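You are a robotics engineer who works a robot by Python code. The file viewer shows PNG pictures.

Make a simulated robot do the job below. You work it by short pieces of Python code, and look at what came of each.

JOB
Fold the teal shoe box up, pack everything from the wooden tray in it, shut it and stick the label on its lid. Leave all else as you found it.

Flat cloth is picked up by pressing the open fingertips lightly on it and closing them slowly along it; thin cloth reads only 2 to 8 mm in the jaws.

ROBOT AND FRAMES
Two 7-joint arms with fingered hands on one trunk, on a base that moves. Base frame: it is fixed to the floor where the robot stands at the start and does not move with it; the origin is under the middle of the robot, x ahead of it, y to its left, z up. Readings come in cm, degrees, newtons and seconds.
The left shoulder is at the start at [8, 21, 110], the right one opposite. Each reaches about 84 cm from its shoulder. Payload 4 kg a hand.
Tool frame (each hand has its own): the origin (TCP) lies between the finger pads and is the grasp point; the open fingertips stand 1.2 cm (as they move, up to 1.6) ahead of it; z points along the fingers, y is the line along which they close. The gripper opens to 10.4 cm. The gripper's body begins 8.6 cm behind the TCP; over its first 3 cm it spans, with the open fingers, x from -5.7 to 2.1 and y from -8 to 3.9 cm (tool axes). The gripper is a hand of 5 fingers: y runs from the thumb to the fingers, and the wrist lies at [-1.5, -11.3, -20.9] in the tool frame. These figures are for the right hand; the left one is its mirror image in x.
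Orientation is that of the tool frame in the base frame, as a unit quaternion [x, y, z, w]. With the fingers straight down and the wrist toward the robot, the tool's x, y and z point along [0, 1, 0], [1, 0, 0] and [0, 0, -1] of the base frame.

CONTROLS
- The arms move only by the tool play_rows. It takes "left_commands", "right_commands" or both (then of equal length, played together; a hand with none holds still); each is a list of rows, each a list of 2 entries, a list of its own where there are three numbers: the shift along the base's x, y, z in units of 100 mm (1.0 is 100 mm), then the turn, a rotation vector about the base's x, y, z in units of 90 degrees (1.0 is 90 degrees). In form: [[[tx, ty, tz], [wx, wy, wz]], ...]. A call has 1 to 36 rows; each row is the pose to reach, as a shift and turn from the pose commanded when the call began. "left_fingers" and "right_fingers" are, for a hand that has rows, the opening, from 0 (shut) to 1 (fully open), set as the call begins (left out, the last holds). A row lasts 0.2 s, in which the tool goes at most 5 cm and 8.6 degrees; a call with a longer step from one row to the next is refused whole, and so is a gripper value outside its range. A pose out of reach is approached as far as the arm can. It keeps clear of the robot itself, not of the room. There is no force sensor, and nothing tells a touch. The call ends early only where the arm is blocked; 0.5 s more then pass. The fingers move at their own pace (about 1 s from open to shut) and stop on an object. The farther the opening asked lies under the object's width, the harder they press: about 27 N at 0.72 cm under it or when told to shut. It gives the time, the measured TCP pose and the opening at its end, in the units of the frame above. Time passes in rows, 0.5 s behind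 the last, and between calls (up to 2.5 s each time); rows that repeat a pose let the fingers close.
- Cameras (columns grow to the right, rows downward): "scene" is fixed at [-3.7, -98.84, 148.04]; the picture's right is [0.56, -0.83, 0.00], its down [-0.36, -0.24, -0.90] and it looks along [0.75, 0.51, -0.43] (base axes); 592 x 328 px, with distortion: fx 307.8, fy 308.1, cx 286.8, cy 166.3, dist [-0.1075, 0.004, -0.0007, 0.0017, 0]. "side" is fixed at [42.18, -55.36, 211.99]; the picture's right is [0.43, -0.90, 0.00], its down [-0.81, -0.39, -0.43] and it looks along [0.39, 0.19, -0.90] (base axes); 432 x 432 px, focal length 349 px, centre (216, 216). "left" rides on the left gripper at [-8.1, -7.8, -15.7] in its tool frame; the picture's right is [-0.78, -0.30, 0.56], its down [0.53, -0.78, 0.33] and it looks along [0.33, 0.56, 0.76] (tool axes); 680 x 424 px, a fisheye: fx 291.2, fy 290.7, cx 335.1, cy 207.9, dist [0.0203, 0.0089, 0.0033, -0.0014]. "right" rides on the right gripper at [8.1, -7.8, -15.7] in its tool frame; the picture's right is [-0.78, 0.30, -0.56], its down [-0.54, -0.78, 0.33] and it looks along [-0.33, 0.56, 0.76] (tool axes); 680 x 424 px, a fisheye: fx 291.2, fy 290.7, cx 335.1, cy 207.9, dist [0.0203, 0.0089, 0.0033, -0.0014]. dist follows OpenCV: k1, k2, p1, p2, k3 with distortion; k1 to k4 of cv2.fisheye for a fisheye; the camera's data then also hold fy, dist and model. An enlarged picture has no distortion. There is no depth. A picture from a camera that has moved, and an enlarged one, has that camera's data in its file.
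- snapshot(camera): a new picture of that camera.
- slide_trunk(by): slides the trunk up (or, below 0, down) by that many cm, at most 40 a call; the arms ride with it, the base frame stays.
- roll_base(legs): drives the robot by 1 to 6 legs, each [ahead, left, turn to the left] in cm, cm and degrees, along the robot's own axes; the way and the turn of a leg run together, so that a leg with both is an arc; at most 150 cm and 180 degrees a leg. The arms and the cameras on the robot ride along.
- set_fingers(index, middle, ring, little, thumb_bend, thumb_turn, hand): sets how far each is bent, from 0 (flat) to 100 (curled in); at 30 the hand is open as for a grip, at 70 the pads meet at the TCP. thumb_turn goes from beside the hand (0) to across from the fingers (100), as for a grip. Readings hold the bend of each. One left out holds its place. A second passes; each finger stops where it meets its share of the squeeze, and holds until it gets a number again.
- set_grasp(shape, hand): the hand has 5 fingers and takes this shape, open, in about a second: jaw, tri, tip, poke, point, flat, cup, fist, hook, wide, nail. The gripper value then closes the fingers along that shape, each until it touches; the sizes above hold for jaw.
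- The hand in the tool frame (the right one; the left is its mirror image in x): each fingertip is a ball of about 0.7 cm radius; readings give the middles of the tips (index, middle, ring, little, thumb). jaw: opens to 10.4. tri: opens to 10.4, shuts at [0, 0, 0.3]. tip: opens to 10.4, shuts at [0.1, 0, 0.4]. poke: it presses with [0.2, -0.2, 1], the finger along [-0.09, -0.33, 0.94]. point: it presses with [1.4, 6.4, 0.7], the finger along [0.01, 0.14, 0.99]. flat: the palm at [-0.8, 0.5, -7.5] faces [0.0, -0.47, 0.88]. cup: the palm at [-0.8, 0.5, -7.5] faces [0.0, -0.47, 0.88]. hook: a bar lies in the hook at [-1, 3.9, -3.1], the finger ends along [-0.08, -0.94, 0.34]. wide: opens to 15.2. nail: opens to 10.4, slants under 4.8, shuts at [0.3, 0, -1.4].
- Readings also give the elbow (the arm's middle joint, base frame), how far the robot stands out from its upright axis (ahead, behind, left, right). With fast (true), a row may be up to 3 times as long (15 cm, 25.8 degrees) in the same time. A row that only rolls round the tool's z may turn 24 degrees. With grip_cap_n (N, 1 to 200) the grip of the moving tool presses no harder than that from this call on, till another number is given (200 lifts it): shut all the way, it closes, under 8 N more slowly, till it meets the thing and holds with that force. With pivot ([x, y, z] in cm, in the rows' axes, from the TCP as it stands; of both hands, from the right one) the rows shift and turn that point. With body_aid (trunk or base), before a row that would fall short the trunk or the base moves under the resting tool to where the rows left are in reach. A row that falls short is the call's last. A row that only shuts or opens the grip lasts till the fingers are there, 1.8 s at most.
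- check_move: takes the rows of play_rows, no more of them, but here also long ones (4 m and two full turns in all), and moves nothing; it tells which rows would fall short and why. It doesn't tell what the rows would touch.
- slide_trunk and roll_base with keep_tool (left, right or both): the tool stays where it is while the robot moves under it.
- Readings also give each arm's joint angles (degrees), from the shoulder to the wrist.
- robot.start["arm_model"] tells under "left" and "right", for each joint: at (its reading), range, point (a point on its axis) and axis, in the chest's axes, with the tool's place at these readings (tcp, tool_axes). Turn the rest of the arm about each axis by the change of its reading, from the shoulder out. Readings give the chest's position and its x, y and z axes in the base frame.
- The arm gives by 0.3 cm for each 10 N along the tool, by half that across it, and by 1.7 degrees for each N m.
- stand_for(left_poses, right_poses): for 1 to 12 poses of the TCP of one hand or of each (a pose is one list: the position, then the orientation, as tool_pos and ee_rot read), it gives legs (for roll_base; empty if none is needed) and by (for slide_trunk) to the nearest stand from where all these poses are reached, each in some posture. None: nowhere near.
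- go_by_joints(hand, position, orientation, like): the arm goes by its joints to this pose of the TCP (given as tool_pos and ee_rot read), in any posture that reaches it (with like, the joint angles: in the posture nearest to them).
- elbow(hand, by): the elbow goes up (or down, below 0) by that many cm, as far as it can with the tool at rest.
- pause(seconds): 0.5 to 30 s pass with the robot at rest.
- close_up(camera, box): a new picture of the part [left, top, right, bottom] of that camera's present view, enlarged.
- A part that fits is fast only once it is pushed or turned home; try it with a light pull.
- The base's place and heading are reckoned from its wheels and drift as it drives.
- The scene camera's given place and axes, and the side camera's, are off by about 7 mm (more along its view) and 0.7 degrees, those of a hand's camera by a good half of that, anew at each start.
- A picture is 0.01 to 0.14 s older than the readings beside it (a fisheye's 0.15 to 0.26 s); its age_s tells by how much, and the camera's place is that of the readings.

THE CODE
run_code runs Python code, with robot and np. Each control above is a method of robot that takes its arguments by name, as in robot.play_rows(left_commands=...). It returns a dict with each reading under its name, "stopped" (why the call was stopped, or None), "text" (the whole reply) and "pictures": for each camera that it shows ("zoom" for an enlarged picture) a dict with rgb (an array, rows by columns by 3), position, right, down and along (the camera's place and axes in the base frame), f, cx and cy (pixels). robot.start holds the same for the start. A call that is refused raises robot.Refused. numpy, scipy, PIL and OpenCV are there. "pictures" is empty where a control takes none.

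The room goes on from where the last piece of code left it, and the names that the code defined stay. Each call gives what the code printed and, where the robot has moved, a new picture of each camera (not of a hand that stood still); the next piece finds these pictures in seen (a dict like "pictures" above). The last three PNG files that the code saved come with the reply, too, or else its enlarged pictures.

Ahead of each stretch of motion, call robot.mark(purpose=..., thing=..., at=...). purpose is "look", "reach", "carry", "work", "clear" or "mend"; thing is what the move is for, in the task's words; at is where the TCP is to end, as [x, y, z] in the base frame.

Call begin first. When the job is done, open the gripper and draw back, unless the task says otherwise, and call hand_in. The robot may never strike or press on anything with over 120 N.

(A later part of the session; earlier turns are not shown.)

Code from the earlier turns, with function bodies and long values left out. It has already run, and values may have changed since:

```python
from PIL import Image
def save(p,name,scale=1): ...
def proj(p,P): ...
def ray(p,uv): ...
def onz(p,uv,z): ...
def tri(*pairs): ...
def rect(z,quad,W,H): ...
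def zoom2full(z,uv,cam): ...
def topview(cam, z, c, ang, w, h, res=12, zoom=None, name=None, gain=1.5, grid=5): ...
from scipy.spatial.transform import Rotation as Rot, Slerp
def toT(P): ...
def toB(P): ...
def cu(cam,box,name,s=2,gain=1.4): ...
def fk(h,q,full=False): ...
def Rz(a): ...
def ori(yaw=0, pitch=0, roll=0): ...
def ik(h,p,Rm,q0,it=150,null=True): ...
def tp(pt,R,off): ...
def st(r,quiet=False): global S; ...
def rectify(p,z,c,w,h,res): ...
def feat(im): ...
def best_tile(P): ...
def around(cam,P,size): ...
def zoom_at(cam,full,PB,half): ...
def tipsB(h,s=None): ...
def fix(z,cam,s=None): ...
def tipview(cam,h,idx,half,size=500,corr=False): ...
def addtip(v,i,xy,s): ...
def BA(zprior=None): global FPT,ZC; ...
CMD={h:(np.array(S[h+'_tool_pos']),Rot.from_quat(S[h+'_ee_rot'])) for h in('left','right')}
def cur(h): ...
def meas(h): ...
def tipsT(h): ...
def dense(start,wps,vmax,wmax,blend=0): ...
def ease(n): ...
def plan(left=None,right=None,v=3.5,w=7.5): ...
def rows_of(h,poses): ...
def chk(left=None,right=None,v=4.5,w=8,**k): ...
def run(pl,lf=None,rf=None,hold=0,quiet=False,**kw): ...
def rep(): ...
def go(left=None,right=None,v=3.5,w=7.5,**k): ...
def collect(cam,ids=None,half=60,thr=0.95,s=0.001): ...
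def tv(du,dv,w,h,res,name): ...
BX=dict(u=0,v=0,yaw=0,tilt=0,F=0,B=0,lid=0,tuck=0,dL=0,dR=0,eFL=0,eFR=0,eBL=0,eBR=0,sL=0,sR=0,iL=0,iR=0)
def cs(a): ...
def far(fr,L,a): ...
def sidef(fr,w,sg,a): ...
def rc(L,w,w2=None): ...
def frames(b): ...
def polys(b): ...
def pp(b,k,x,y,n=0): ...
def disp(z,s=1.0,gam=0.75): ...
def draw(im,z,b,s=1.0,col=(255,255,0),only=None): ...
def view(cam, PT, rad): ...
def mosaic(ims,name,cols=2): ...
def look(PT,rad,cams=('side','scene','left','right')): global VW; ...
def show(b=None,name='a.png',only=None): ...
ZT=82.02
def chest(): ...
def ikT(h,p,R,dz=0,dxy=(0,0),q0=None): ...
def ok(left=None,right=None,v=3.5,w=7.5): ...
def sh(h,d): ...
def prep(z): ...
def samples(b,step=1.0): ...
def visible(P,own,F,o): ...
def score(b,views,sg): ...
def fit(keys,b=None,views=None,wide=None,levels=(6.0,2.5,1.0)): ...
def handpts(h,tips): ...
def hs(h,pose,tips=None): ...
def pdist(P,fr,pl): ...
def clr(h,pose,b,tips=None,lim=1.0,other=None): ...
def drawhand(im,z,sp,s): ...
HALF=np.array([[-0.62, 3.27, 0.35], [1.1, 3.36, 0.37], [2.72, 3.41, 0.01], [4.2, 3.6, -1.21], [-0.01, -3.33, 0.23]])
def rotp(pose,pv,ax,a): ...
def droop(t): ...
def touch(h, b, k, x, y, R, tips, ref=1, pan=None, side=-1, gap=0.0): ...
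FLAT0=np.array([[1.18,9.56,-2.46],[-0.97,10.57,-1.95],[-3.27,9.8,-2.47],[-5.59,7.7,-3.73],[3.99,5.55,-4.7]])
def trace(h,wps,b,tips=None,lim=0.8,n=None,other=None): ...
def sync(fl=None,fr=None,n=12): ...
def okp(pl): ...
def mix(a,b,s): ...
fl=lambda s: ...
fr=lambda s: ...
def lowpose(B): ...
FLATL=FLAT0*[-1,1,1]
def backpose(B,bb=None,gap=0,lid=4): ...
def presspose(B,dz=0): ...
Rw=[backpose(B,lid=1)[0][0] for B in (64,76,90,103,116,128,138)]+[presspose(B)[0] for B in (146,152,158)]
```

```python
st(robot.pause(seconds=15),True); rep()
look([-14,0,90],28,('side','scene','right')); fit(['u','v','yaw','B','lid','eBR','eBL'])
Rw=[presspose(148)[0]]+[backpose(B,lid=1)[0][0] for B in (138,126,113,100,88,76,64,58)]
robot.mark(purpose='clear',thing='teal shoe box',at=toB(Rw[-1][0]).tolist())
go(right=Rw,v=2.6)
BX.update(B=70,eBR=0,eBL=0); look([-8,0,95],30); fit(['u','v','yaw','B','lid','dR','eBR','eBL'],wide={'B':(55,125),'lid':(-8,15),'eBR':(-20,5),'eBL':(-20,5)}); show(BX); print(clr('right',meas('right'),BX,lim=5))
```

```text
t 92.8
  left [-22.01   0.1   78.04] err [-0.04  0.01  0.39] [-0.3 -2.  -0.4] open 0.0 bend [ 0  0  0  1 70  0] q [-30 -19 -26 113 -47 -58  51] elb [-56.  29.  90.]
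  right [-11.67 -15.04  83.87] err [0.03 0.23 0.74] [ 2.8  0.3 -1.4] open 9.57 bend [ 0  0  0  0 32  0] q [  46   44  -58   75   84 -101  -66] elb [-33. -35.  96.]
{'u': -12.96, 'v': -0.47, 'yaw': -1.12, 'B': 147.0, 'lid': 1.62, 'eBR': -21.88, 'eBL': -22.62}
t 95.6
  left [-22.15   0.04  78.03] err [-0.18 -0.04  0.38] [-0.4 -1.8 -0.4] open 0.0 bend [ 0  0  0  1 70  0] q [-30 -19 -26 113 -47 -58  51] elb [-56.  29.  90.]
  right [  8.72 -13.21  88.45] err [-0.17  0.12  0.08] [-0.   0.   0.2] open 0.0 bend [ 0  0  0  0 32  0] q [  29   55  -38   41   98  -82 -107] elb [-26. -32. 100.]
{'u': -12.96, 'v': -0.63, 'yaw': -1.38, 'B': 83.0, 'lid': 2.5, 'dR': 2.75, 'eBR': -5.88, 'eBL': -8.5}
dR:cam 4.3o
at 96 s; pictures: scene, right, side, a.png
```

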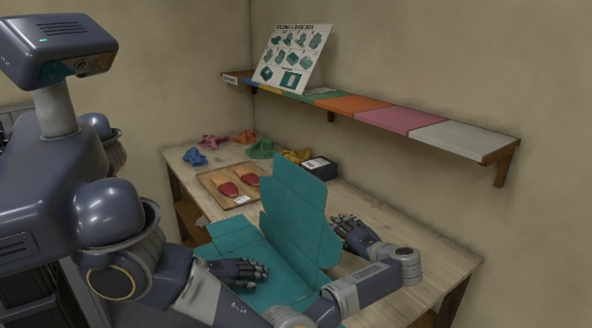

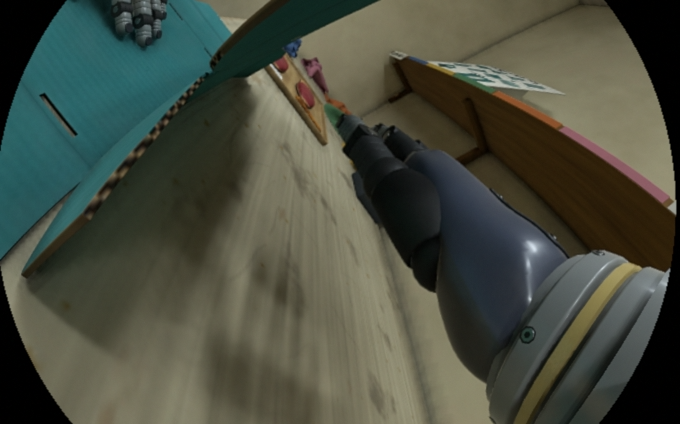

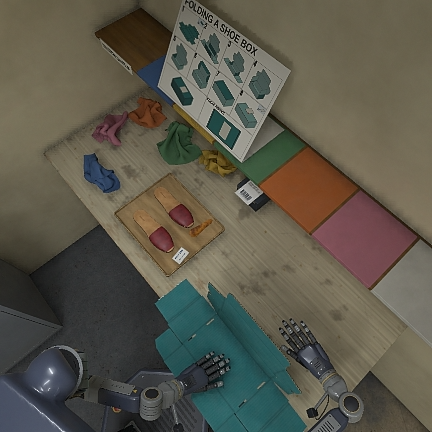

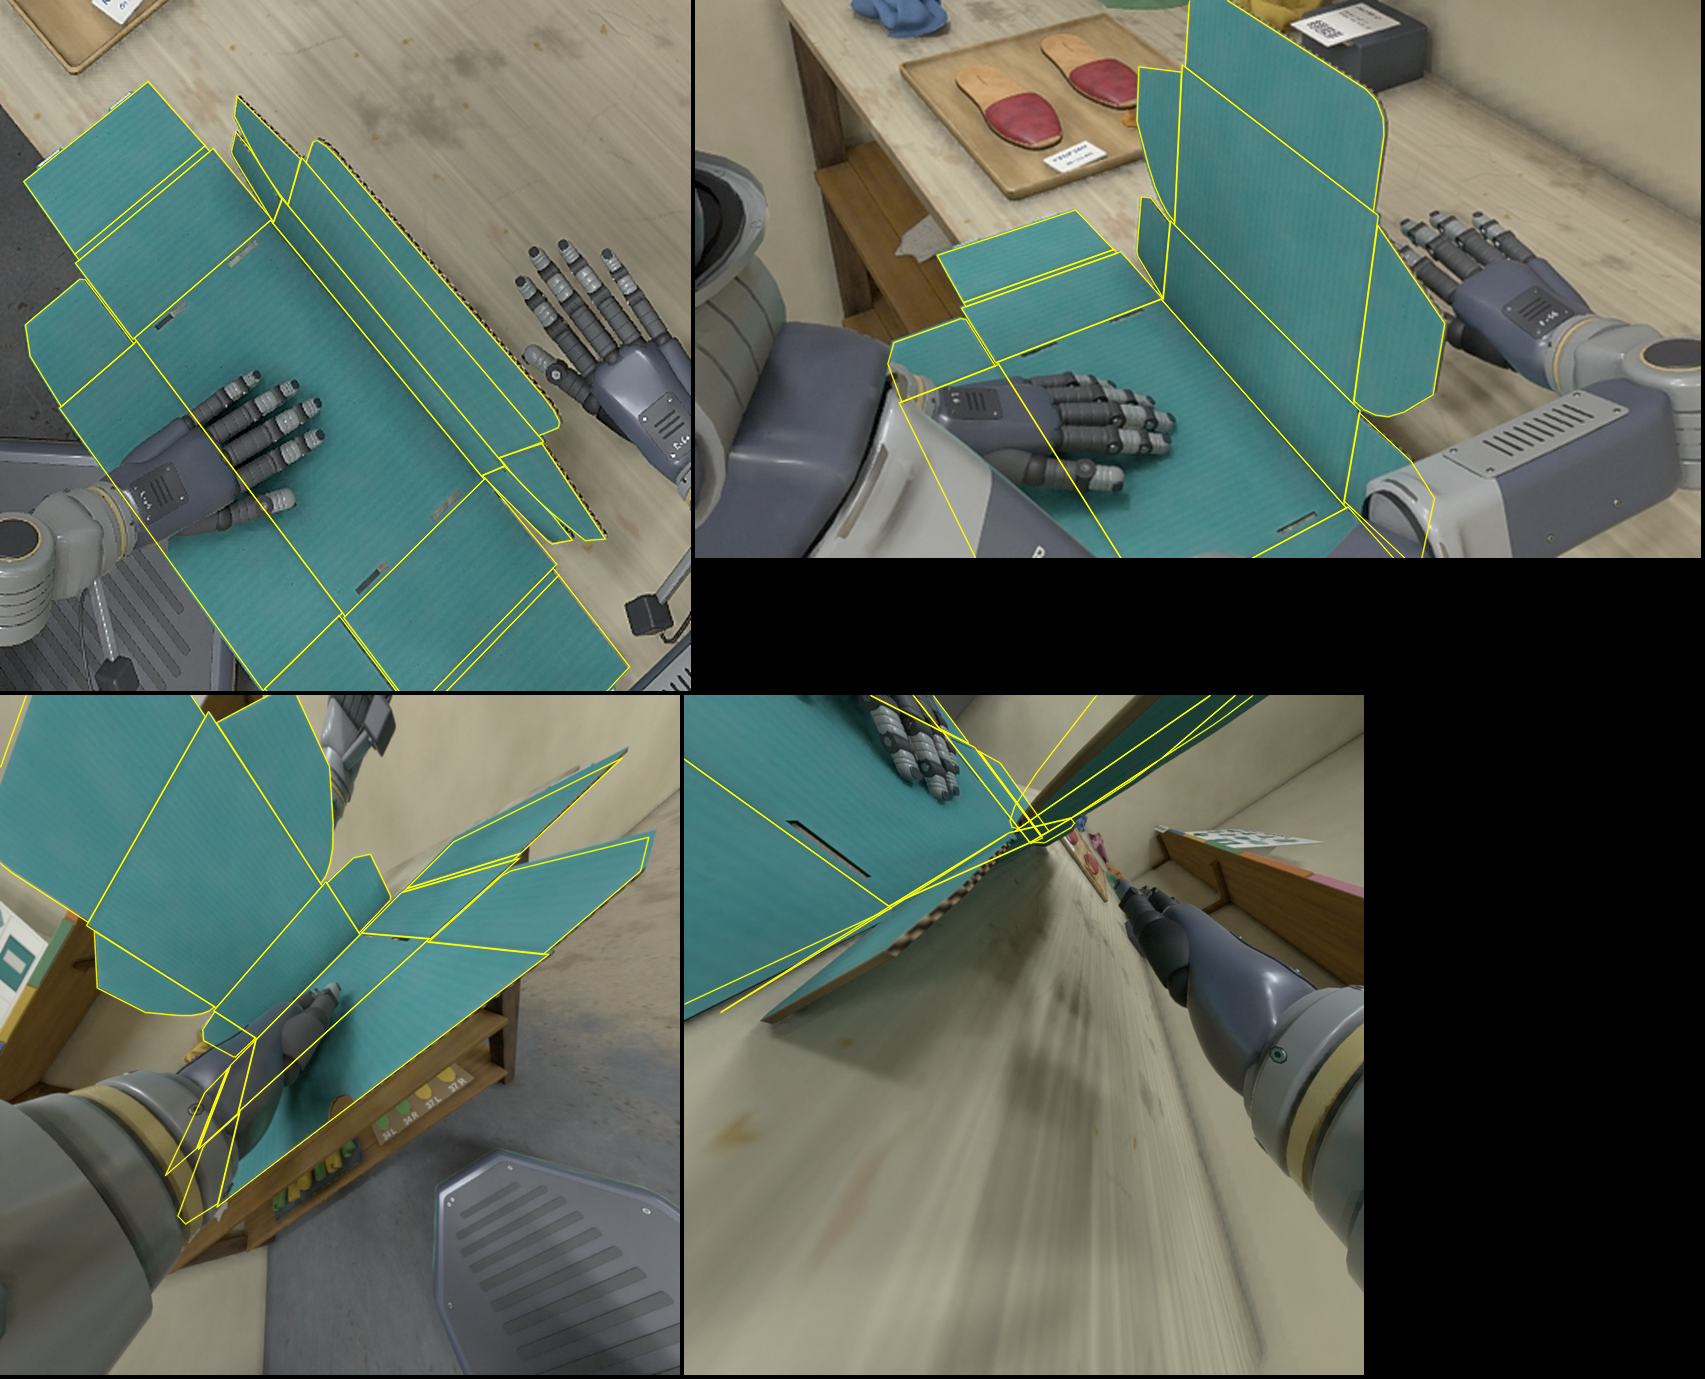

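```python
def bp(x,y,z=0,b=None):
    b=b or BX; return np.array([b['u'],b['v'],ZT])+Rz(b['yaw']).apply([x,y,z])
LH=(bp(2.4,6.5,0.95),ori(-80,0))
print('L',np.round(ikT('left',*LH)[0]),clr('left',LH,BX,HALF,2))
def frontpose(F,gap=0):
    b={**BX,'F':F}; R=ori(np.interp(F,[0,90,145],[50,45,42])+BX['yaw'],np.interp(F,[0,60,100,145],[35,26,14,0]),np.interp(F,[0,90,145],[0,0,-16]))
    return touch('right',b,'F',np.interp(F,[0,90,145],[5.8,6.3,6.8]),-3.5,R,FLAT0,ref=1,pan=['F','eFR'],gap=gap),b
for F in (0,20,45,70,90,110,130,142):
    (q,nm),b=frontpose(F); qq,e,mg,pts=ikT('right',*q,q0=[10,-30,18,100,84,-70,-110])
    print(F,nm,q[0],'|',clr('right',q,b,FLAT0,other=hs('left',LH,HALF)),'| L',clr('left',LH,b,HALF),np.round(qq),round(e,1),np.round(pts[3]),np.round(pts[5]))
Q0=frontpose(0,gap=1.2)[0][0]
Rw=[tp((6,-26,95),ori(72,22,-10),FLAT0[1]),tp((-14,-27,91),ori(55,15),FLAT0[1]),tp((-31,-17,87),ori(52,24),FLAT0[1]),tp((-34,-10.5,81.3),ori(50,33),FLAT0[1]),(Q0[0]+[-2.2,-2.2,0],Q0[1]),Q0]
Lw=[sh('left',[0,1,5]),(LH[0]+[0,0,6],LH[1])]
trace('right',Rw,BX,FLAT0,1.2); trace('left',Lw,BX,FLATL,1.2)
r=robot.check_move(**{h+'_commands':rows_of(h,p) for h,p in plan(Lw,Rw,v=4.2,w=8).items()}); print(r['text'])
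```

```text
L [ 16.  26. -34.  92.  47. -92. -52.] base:midT -0.3i, B:litD 0.0i, lid:palm 0.6i, table:midT -0.1
0 ringP [-32.46  -8.81  72.93] | F:ringP 0.0o | L base:midT -0.3i, B:litD 0.0i, lid:palm 0.6i, table:midT -0.1 [  18.  -45.   13.  101.   90.  -73. -120.] 0.0 [-68. -12.  98.] [-45. -26.  84.]
20 ringD [-33.01  -8.99  75.68] | F:ringD -0.0o | L base:midT -0.3i, B:litD 0.0i, lid:palm 0.6i, table:midT -0.1 [  21.  -50.   12.  110.   86.  -72. -115.] 0.0 [-69. -11. 100.] [-46. -25.  87.]
45 litT [-32.99  -9.18  78.43] | F:litT 0.0o | L base:midT -0.3i, B:litD 0.0i, lid:palm 0.6i, table:midT -0.1 [  23.  -53.   11.  119.   80.  -72. -108.] 0.0 [-69.  -9. 102.] [-46. -25.  91.]
70 litT [-31.95  -9.47  81.34] | F:litT -0.0o | L base:midT -0.3i, B:litD 0.0i, lid:palm 0.6i, table:midT -0.1 [ 22. -55.   9. 129.  71. -68. -96.] 0.0 [-70. -10. 102.] [-44. -24.  96.]
90 ringT [-30.34  -9.77  83.46] | F:ringT -0.0o | L base:midT -0.3i, B:litD 0.0i, lid:palm 0.6i, table:midT -0.1 [ 13. -51.   7. 136.  58. -64. -76.] 0.0 [-70. -14. 101.] [-42. -23. 100.]
110 ringT [-27.91 -10.31  84.74] | F:ringT -0.0o | L base:midT -0.3i, B:litD 0.0i, lid:palm 0.6i, table:midT -0.1 [  1. -45.   3. 141.  36. -60. -55.] 0.0 [-69. -19.  98.] [-39. -20. 103.]
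130 ringT [-25.39 -10.6   84.86] | F:ringT -0.0o | L base:midT -0.3i, B:litD 0.0i, lid:palm 0.6i, table:midT -0.1 [ -2. -34.  -6. 141.  13. -66. -41.] 0.0 [-65. -20.  94.] [-37. -17. 105.]
142 midT [-24.34 -10.65  84.63] | F:midT 0.0o | L base:midT -0.3i, B:litD 0.0i, lid:palm 0.6i, table:midT -0.1 [  4. -30. -17. 139.   1. -70. -38.] 0.0 [-63. -19.  93.] [-36. -15. 105.]
   41 / 46 F:ringD 1.1o
   0 / 19 base:midT -0.2i, table:midT 0.0
   1 / 19 base:midT 1.1i
   12 / 19 B:litT 1.2i, lid:litT 1.1i
   13 / 19 B:litT 0.8i, lid:litT 0.5i
   14 / 19 B:litT 0.7i, lid:litT 0.0i
   15 / 19 B:litT 0.8i, lid:litT -0.4i
   16 / 19 B:ringT 0.8i, lid:litT -0.8i
   17 / 19 B:ringT 0.8i, lid:litD -0.7i
   18 / 19 B:ringT 0.8i, lid:litD -0.9i
right hand would fall short: row 14, 15, 16, 17, 18, 19, 20, 21, 22, 23 (row 14: joint 1, 5 at its end (1 is at the shoulder); short by 2.9 cm and 2.0 degrees; another posture of the arm reaches the last pose; with body_aid the robot looks for a place from which the rows are in reach)
left fingertips at the last pose, as now bent (base frame): [[50.1, -59.6, 91.4], [52.2, -61.0, 90.9], [54.5, -60.6, 91.3], [57.2, -58.9, 92.5], [48.2, -55.0, 93.6]]
right fingertips at the last pose, as now bent (base frame): [[32.6, -51.5, 79.3], [34.6, -53.1, 79.5], [34.8, -55.4, 79.3], [33.5, -58.5, 79.2], [27.3, -50.8, 78.9]]
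at 96 s; pictures: scene, side
```

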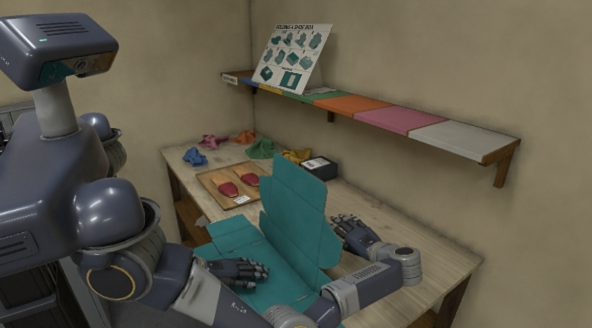

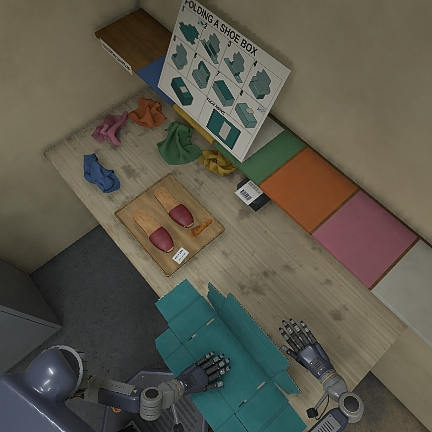

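```python
def resync(before):
    # the commanded pose rides with the robot: carry it over by the change of the measured chest pose
    c0_,A0=before; c1,A1=chest()
    y0=np.arctan2(A0[1,0],A0[0,0]); y1=np.arctan2(A1[1,0],A1[0,0]); Q=Rot.from_euler('z',y1-y0)
    for h in CMD: CMD[h]=(c1+Q.apply(CMD[h][0]-c0_),Q*CMD[h][1])
Rw=[tp((7,-24,96),ori(74,22,-10),FLAT0[1]),tp((4,-28,95),ori(66,18,-5),FLAT0[1])]
Lw=[sh('left',[0,0.5,3]),(np.array([-13,9,91.]),ori(-45,4))]
trace('right',Rw,BX,FLAT0,1.2); trace('left',Lw,BX,FLATL,1.2)
if ok(Lw,Rw):
    robot.mark(purpose='reach',thing='teal shoe box',at=toB(bp(1.9,8,1)).tolist())
    go(Lw,Rw,quiet=True)
    bf=chest(); st(robot.roll_base(legs=[[-8,0,0]]),True); resync(bf)
    bf=chest(); st(robot.slide_trunk(by=3),True); resync(bf)
    st(robot.set_grasp(shape='jaw',hand='left'),True); rep(); print(toT(S['chest position']),S['robot x, y, heading'])
    look([-8,0,92],30); fit(['u','v','yaw','B','lid','dR','eBR','eBL'],wide={'B':(65,95)}); show(BX)
```

```text
0 / 12 base:midT -0.2i, table:midT 0.0
   1 / 12 base:midT 1.1i
   8 / 12 lid:ringT 1.0i
   9 / 12 lid:ringT 0.2i
   10 / 12 lid:ringT -0.3i
   11 / 12 lid:ringT -0.5i
t 102.4
  left [-21.02   9.04  93.77] err [-0.02  0.23 -0.06] [-0.3  0.1  0. ] open 9.6 bend [30 29 25 26 34 90] q [ -12   15    5  120   24 -100  -27] elb [-49.  21.  91.]
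  right [ -8.43 -36.45  92.77] err [-0.1   0.17  0.13] [ 0.2 -0.1 -0.2] open 0.0 bend [ 0  0  0  0 32  0] q [ 59  56 -42  54  90 -93 -87] elb [-43. -41. 103.]
[-62.07   1.15 120.83] [3.77, -34.91, -22.0]
{'u': -13.14, 'v': -0.56, 'yaw': -1.6, 'B': 79.0, 'lid': 2.88, 'dR': 2.38, 'eBR': -8.62, 'eBL': -8.75}
at 103 s; pictures: scene, right, left, side, a.png
```

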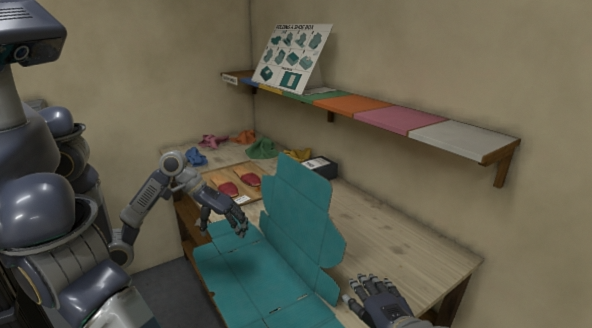

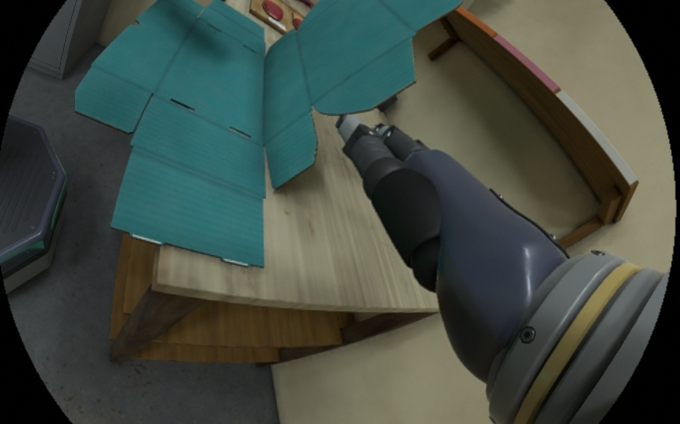

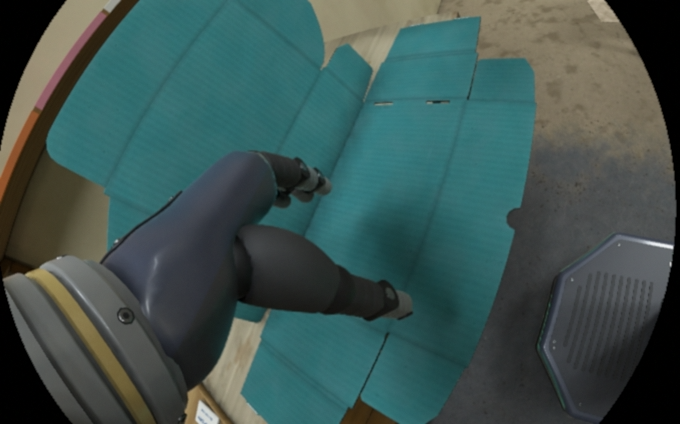

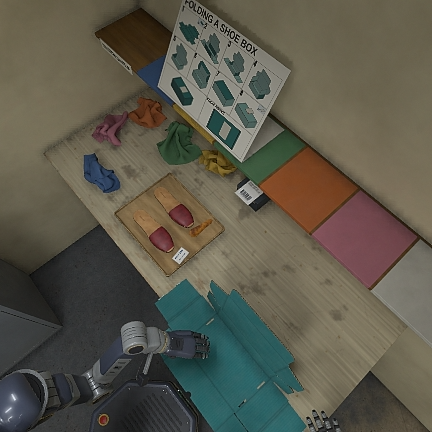

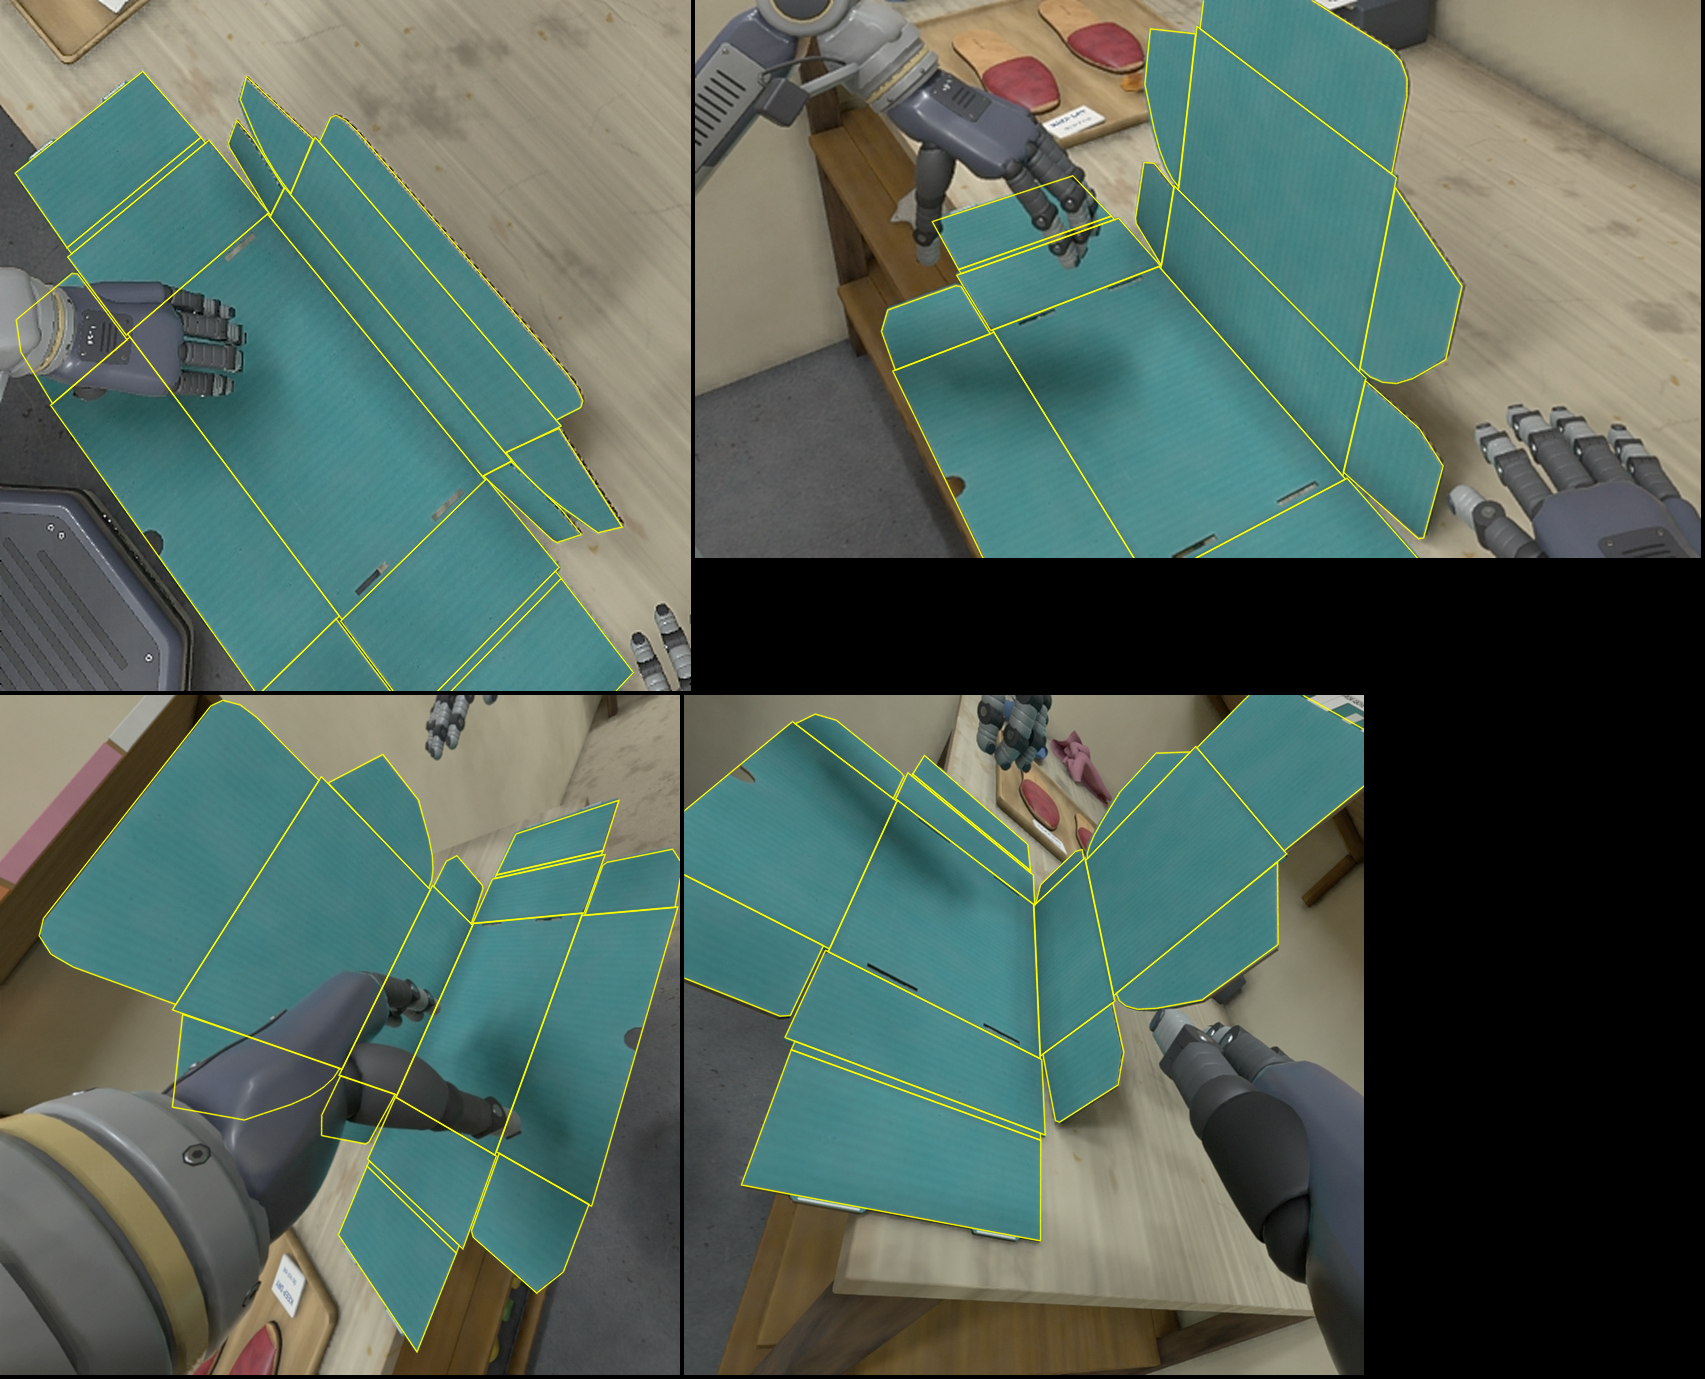

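```python
def trace(h,wps,b,tips=None,lim=0.8,other=None,skip=()):
    pl=plan(**{h:wps},v=2.0,w=5)[h]; bad=False
    for i,q in enumerate(pl):
        bb=b(i/(len(pl)-1)) if callable(b) else b
        s=[x for x in clr(h,q,bb,tips,lim,other).split(', ') if x and not x.startswith(tuple(skip) or '~')]
        if s: print('  ',h[0],i,'/',len(pl),', '.join(s))
        if any(' -' in x for x in s): bad=True
    return not bad
LH=(bp(1.9,8,0.9),ori(-88+BX['yaw'],0))
Q0=frontpose(0,gap=1.2)[0][0]
Rw=[tp((-18,-26,91),ori(56,16),FLAT0[1]),tp((-32,-17,87),ori(52,24),FLAT0[1]),tp((-34.5,-10.5,81.3),ori(49,33),FLAT0[1]),(Q0[0]+[-2.2,-2.2,0],Q0[1]),Q0]
Lw=[(LH[0]+[-1,0,6],ori(-82,0)),(LH[0]+[0,0,1.5],LH[1]),LH]
a=trace('right',Rw,BX,FLAT0,1.2); c=trace('left',Lw,BX,HALF,0.8,skip=('base','table'))
for F in (0,45,90,120,142):
    (q,nm),b=frontpose(F); qq,e,mg,pts=ikT('right',*q,q0=[10,-30,18,100,84,-70,-110])
    print(F,nm,'|',clr('right',q,b,FLAT0,other=hs('left',LH,HALF)),'| L',clr('left',LH,b,HALF),np.round(qq),round(e,1))
r=robot.check_move(**{h+'_commands':rows_of(h,p) for h,p in plan(Lw,Rw,v=3.5,w=7.5).items()}); print(r['text'])
```

```text
r 26 / 31 F:ringD 1.2o
0 ringP | F:ringP 0.0o | L base:midT -0.4i, table:midT -0.2 [  12.  -32.    9.   92.   88.  -64. -114.] 0.0
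45 litT | F:litT 0.0o | L base:midT -0.4i, table:midT -0.2 [  7. -39.   9. 111.  77. -57. -96.] 0.0
90 ringT | F:ringT -0.0o | L base:midT -0.4i, table:midT -0.2 [ -2. -32.   9. 125.  49. -60. -59.] 0.0
120 ringT | F:ringT -0.0o | L base:midT -0.4i, table:midT -0.2 [ -0. -20.  -2. 127.  23. -68. -44.] 0.0
142 midT | F:midT 0.0o | L base:midT -0.4i, table:midT -0.2 [  9. -13. -19. 124.   5. -72. -37.] 0.0
right hand would fall short: row 10, 11, 12, 13, 14, 15, 16, 17, 18, 19 (row 10: joint 1, 5 at its end (1 is at the shoulder); short by 1.0 cm and 1.0 degrees; another posture of the arm reaches the last pose; with body_aid the robot looks for a place from which the rows are in reach)
left fingertips at the last pose, as now bent (base frame): [[50.7, -54.1, 82.8], [52.3, -54.6, 82.6], [53.8, -55.4, 83.1], [55.4, -55.8, 85.0], [55.1, -43.2, 82.7]]
right fingertips at the last pose, as now bent (base frame): [[32.5, -51.2, 79.4], [34.5, -52.8, 79.6], [34.7, -55.1, 79.4], [33.4, -58.2, 79.3], [27.3, -50.5, 79.0]]
at 103 s; pictures: scene, side
```

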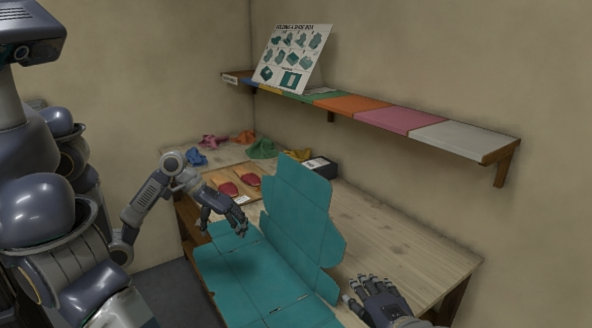

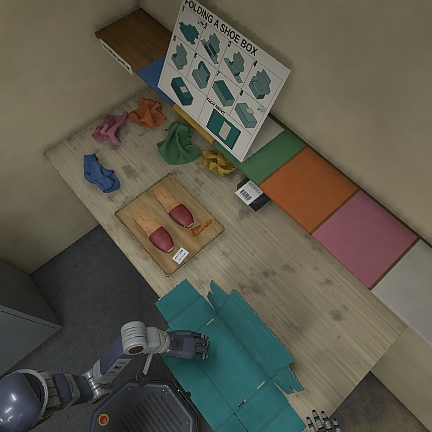

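```python
def chk1(h,wps):
    pl=plan(**{h:wps},v=4.5,w=8)[h]; idx=sorted(set(np.linspace(0,len(pl)-1,min(len(pl),36)).round().astype(int)))
    t=robot.check_move(**{h+'_commands':rows_of(h,[pl[i] for i in idx])})['text'].split('\n')[0]; return t[:210]
def frontpose(F,gap=0,yaw0=50,v=-3.5):
    b={**BX,'F':F}; R=ori(np.interp(F,[0,90,145],[yaw0,min(yaw0,45),min(yaw0,42)])+BX['yaw'],np.interp(F,[0,60,100,145],[35,26,14,0]),np.interp(F,[0,90,145],[0,0,-16]))
    return touch('right',b,'F',np.interp(F,[0,90,145],[5.8,6.3,6.8]),v,R,FLAT0,ref=1,pan=['F','eFR'],gap=gap),b
T=lambda p,*o: tp(p,ori(*o),FLAT0[1])
for yaw0,v in ((50,-3.5),(50,1),(35,-3.5),(60,2)):
    Q0=frontpose(0,1.2,yaw0,v)[0][0]; arc=[frontpose(F,0,yaw0,v)[0][0] for F in (20,45,70,90,110,130,142)]
    tip0=Q0[0]+Q0[1].apply(FLAT0[1])
    for via in ([T((-14,-16,92),35,12),T((-26,-6,88),40,22)],[T((-16,-12,90),45,15),T((-27,-3,87),yaw0,26)]):
        W=via+[T(tip0+[-5.5,-1,4],yaw0,32),T(tip0+[-5,-1,0],yaw0,34),Q0]
        print(yaw0,v,chk1('right',W+arc))
```

```text
50 -3.5 every row is in reach
50 -3.5 every row is in reach
50 1 every row is in reach
50 1 every row is in reach
35 -3.5 every row is in reach
35 -3.5 every row is in reach
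60 2 every row is in reach
60 2 every row is in reach
at 103 s; pictures: scene, side
```

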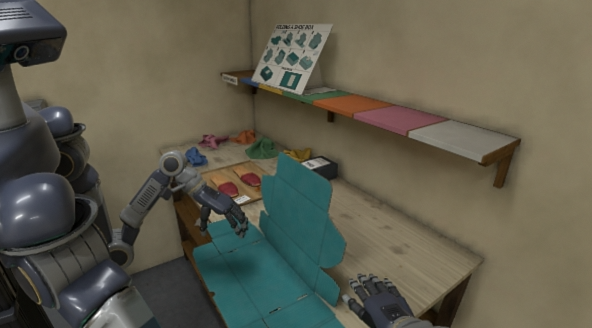

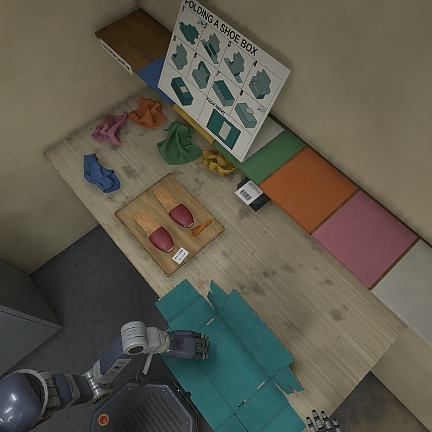

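```python
Q0=frontpose(0,1.2)[0][0]; tip0=Q0[0]+Q0[1].apply(FLAT0[1])
Rw=[T((-10,-24,93),56,16),T((-17,-12,90),45,15),T((-27,-5,87),48,24),T(tip0+[-5.5,-1,4],49,32),T(tip0+[-5,-1,0],49,34),Q0]
a=trace('right',Rw,BX,FLAT0,1.2,other=hs('left',LH,HALF)); c=trace('left',Lw,BX,HALF,0.8,skip=('base','table'))
if a and c and ok(Lw,Rw):
    robot.mark(purpose='reach',thing='teal shoe box',at=toB(Q0[0]).tolist())
    go(Lw,Rw,lf=0.5); print(tipsT('left'))
    look([-14,0,88],30); fit(['u','v','yaw','B','lid','F']); show(BX)
```

```text
r 23 / 30 F:litT 1.0i
   r 24 / 30 F:litT 0.4o
   r 28 / 30 F:ringP 1.2o
t 107.3
  left [-11.11   7.51  83.51] err [-0.09  0.12  0.59] [ 0.  0. -0.] open 5.23 bend [ 51  50  50  50  52 100] q [ -5  36   0  67  37 -97 -78] elb [-38.  21.  96.]
  right [-32.9   -8.65  71.79] err [-0.23  0.02  0.06] [-0.2 -0.2 -0.2] open 0.0 bend [ 0  0  0  0 32  0] q [  72  -32  -12   90   59  -93 -126] elb [-60.  -3.  97.]
[[-11.76   4.3   83.24]
 [-10.01   4.21  83.14]
 [ -8.28   4.1   83.54]
 [ -6.81   4.07  84.72]
 [-11.12  10.96  83.23]]
{'u': -13.14, 'v': -0.59, 'yaw': -1.42, 'B': 79.25, 'lid': 2.62, 'F': -0.38}
at 107 s; pictures: scene, right, left, side, a.png
```

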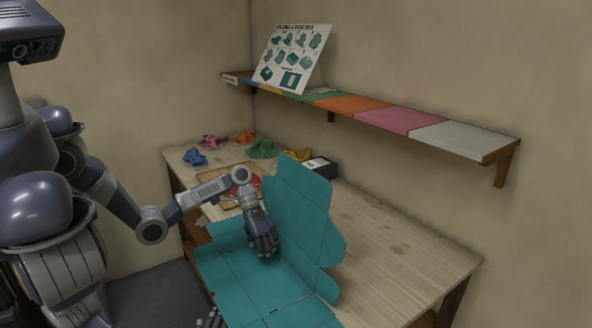

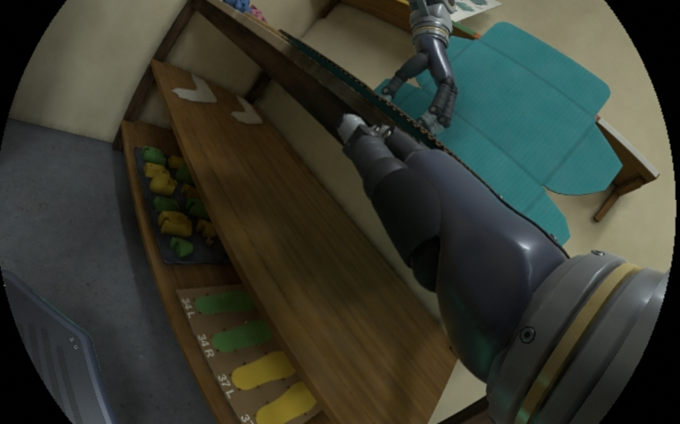

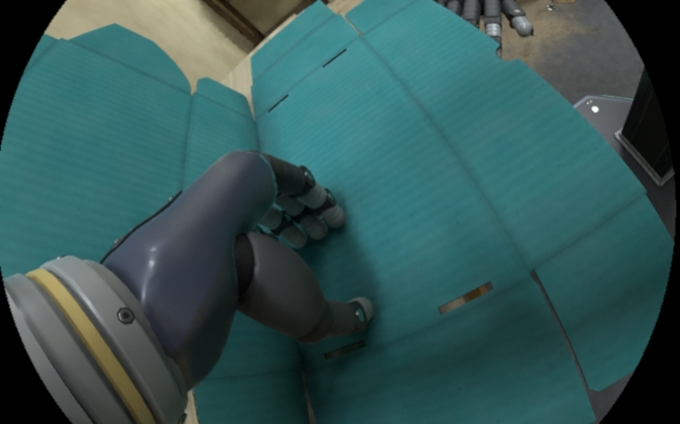

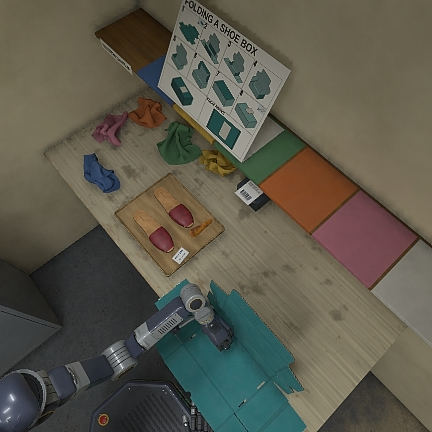

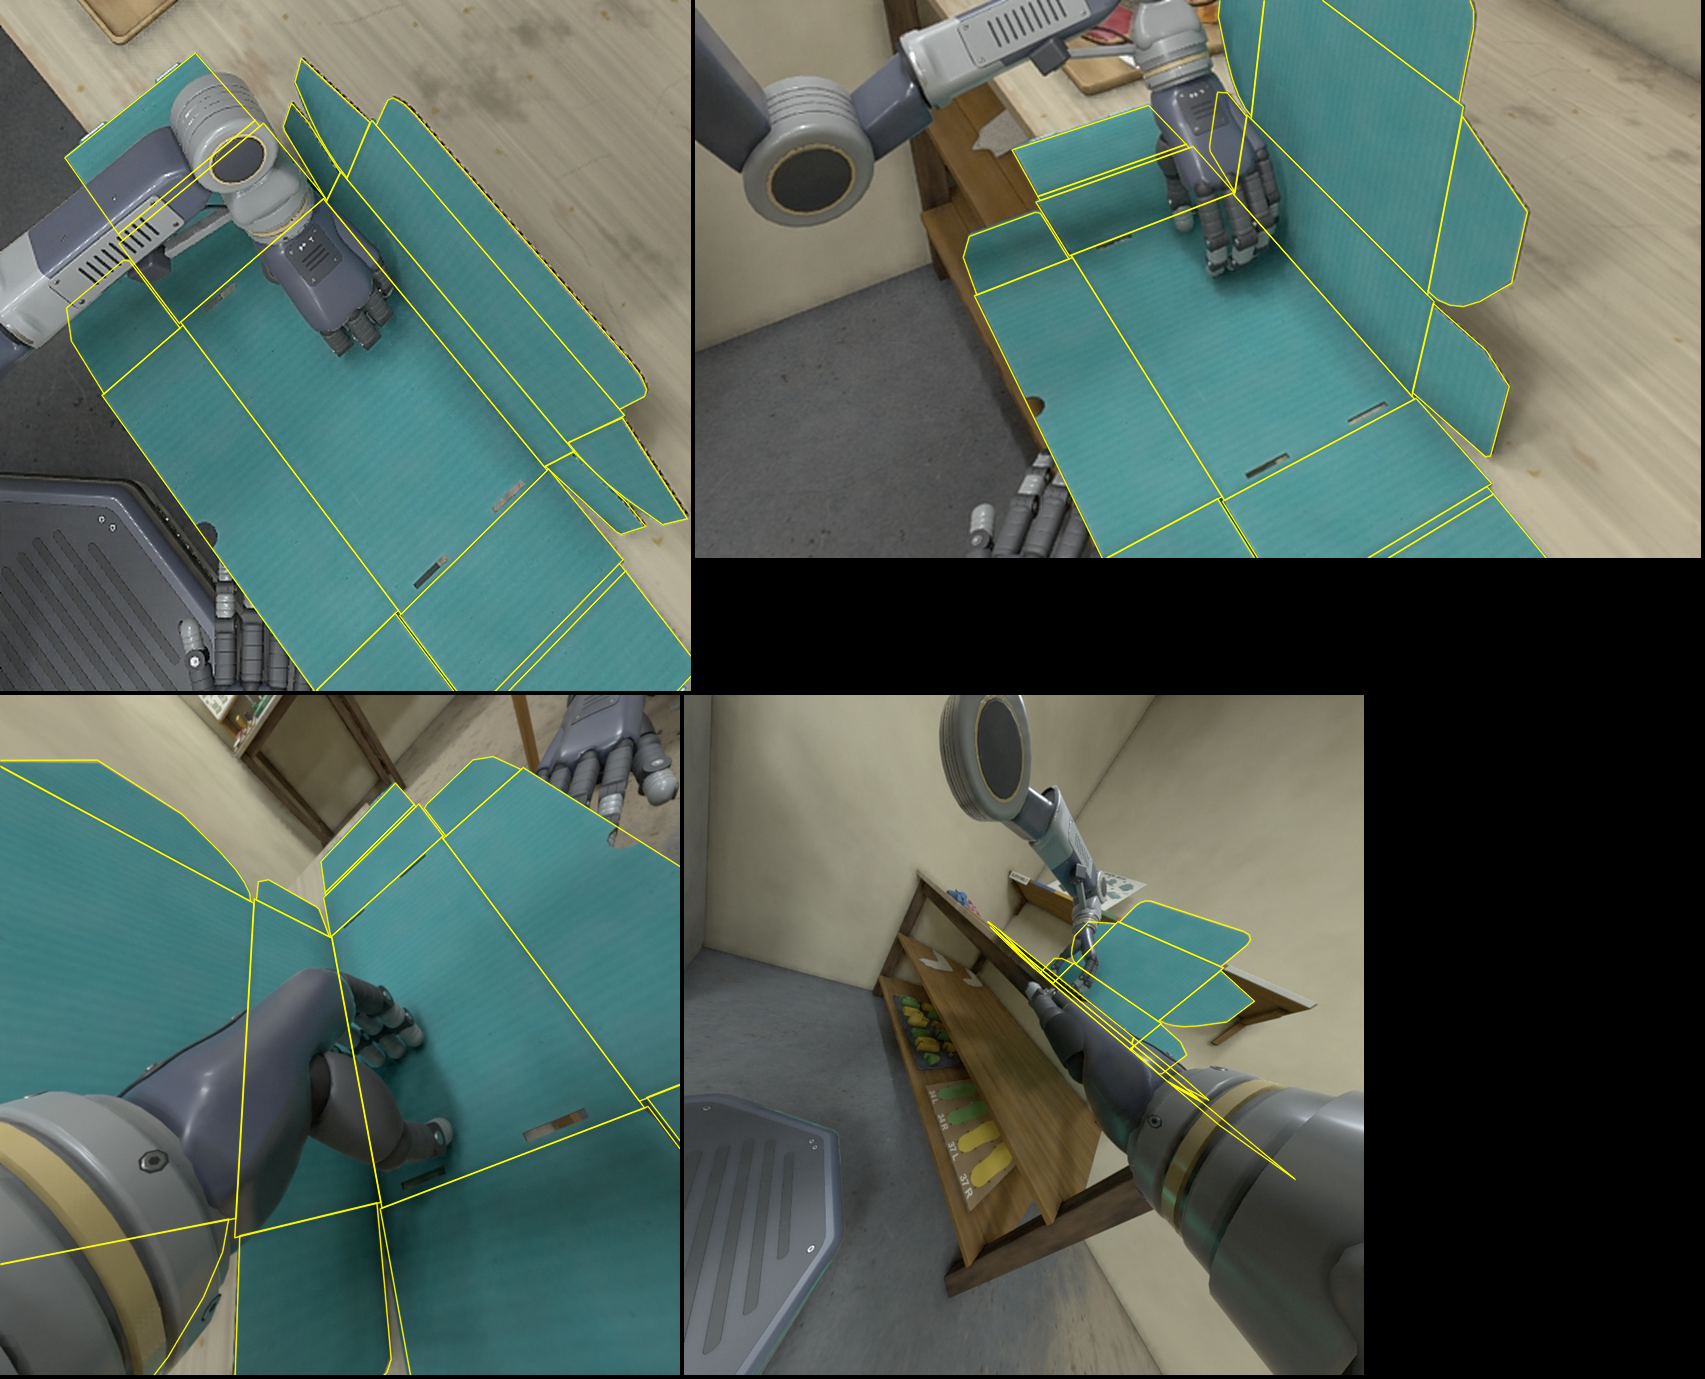

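```python
Rw=[frontpose(F)[0][0] for F in (5,20,35,50,65,80,95,110,122,134,147)]
if ok(right=Rw):
    robot.mark(purpose='work',thing='teal shoe box',at=toB(Rw[-1][0]).tolist())
    go(right=Rw,v=2.0,w=6)
    BX.update(F=142,eFR=-8,eFL=-8); look([-14,0,86],26); fit(['u','v','yaw','F','eFR','eFL','B'],wide={'F':(125,152),'eFR':(-25,10),'eFL':(-25,10)}); show(BX)
```

```text
t 110.4
  left [-10.89   7.57  83.49] err [0.14 0.18 0.57] [ 0.  -0.1  0.1] open 5.52 bend [50 50 50 50 47 99] q [ -5  36   0  67  37 -97 -78] elb [-38.  21.  96.]
  right [-24.39 -10.42  84.81] err [-0.23  0.17  0.44] [ 0.2 -0.6 -0.4] open 0.0 bend [ 0  4  0  0 32  0] q [ 73 -42 -59 124  -5 -71 -76] elb [-62.  -0.  99.]
{'u': -12.36, 'v': -1.2, 'yaw': 3.08, 'F': 165.25, 'eFR': 10.38, 'eFL': 0.75, 'B': 94.0}
at 110 s; pictures: scene, right, side, a.png
```

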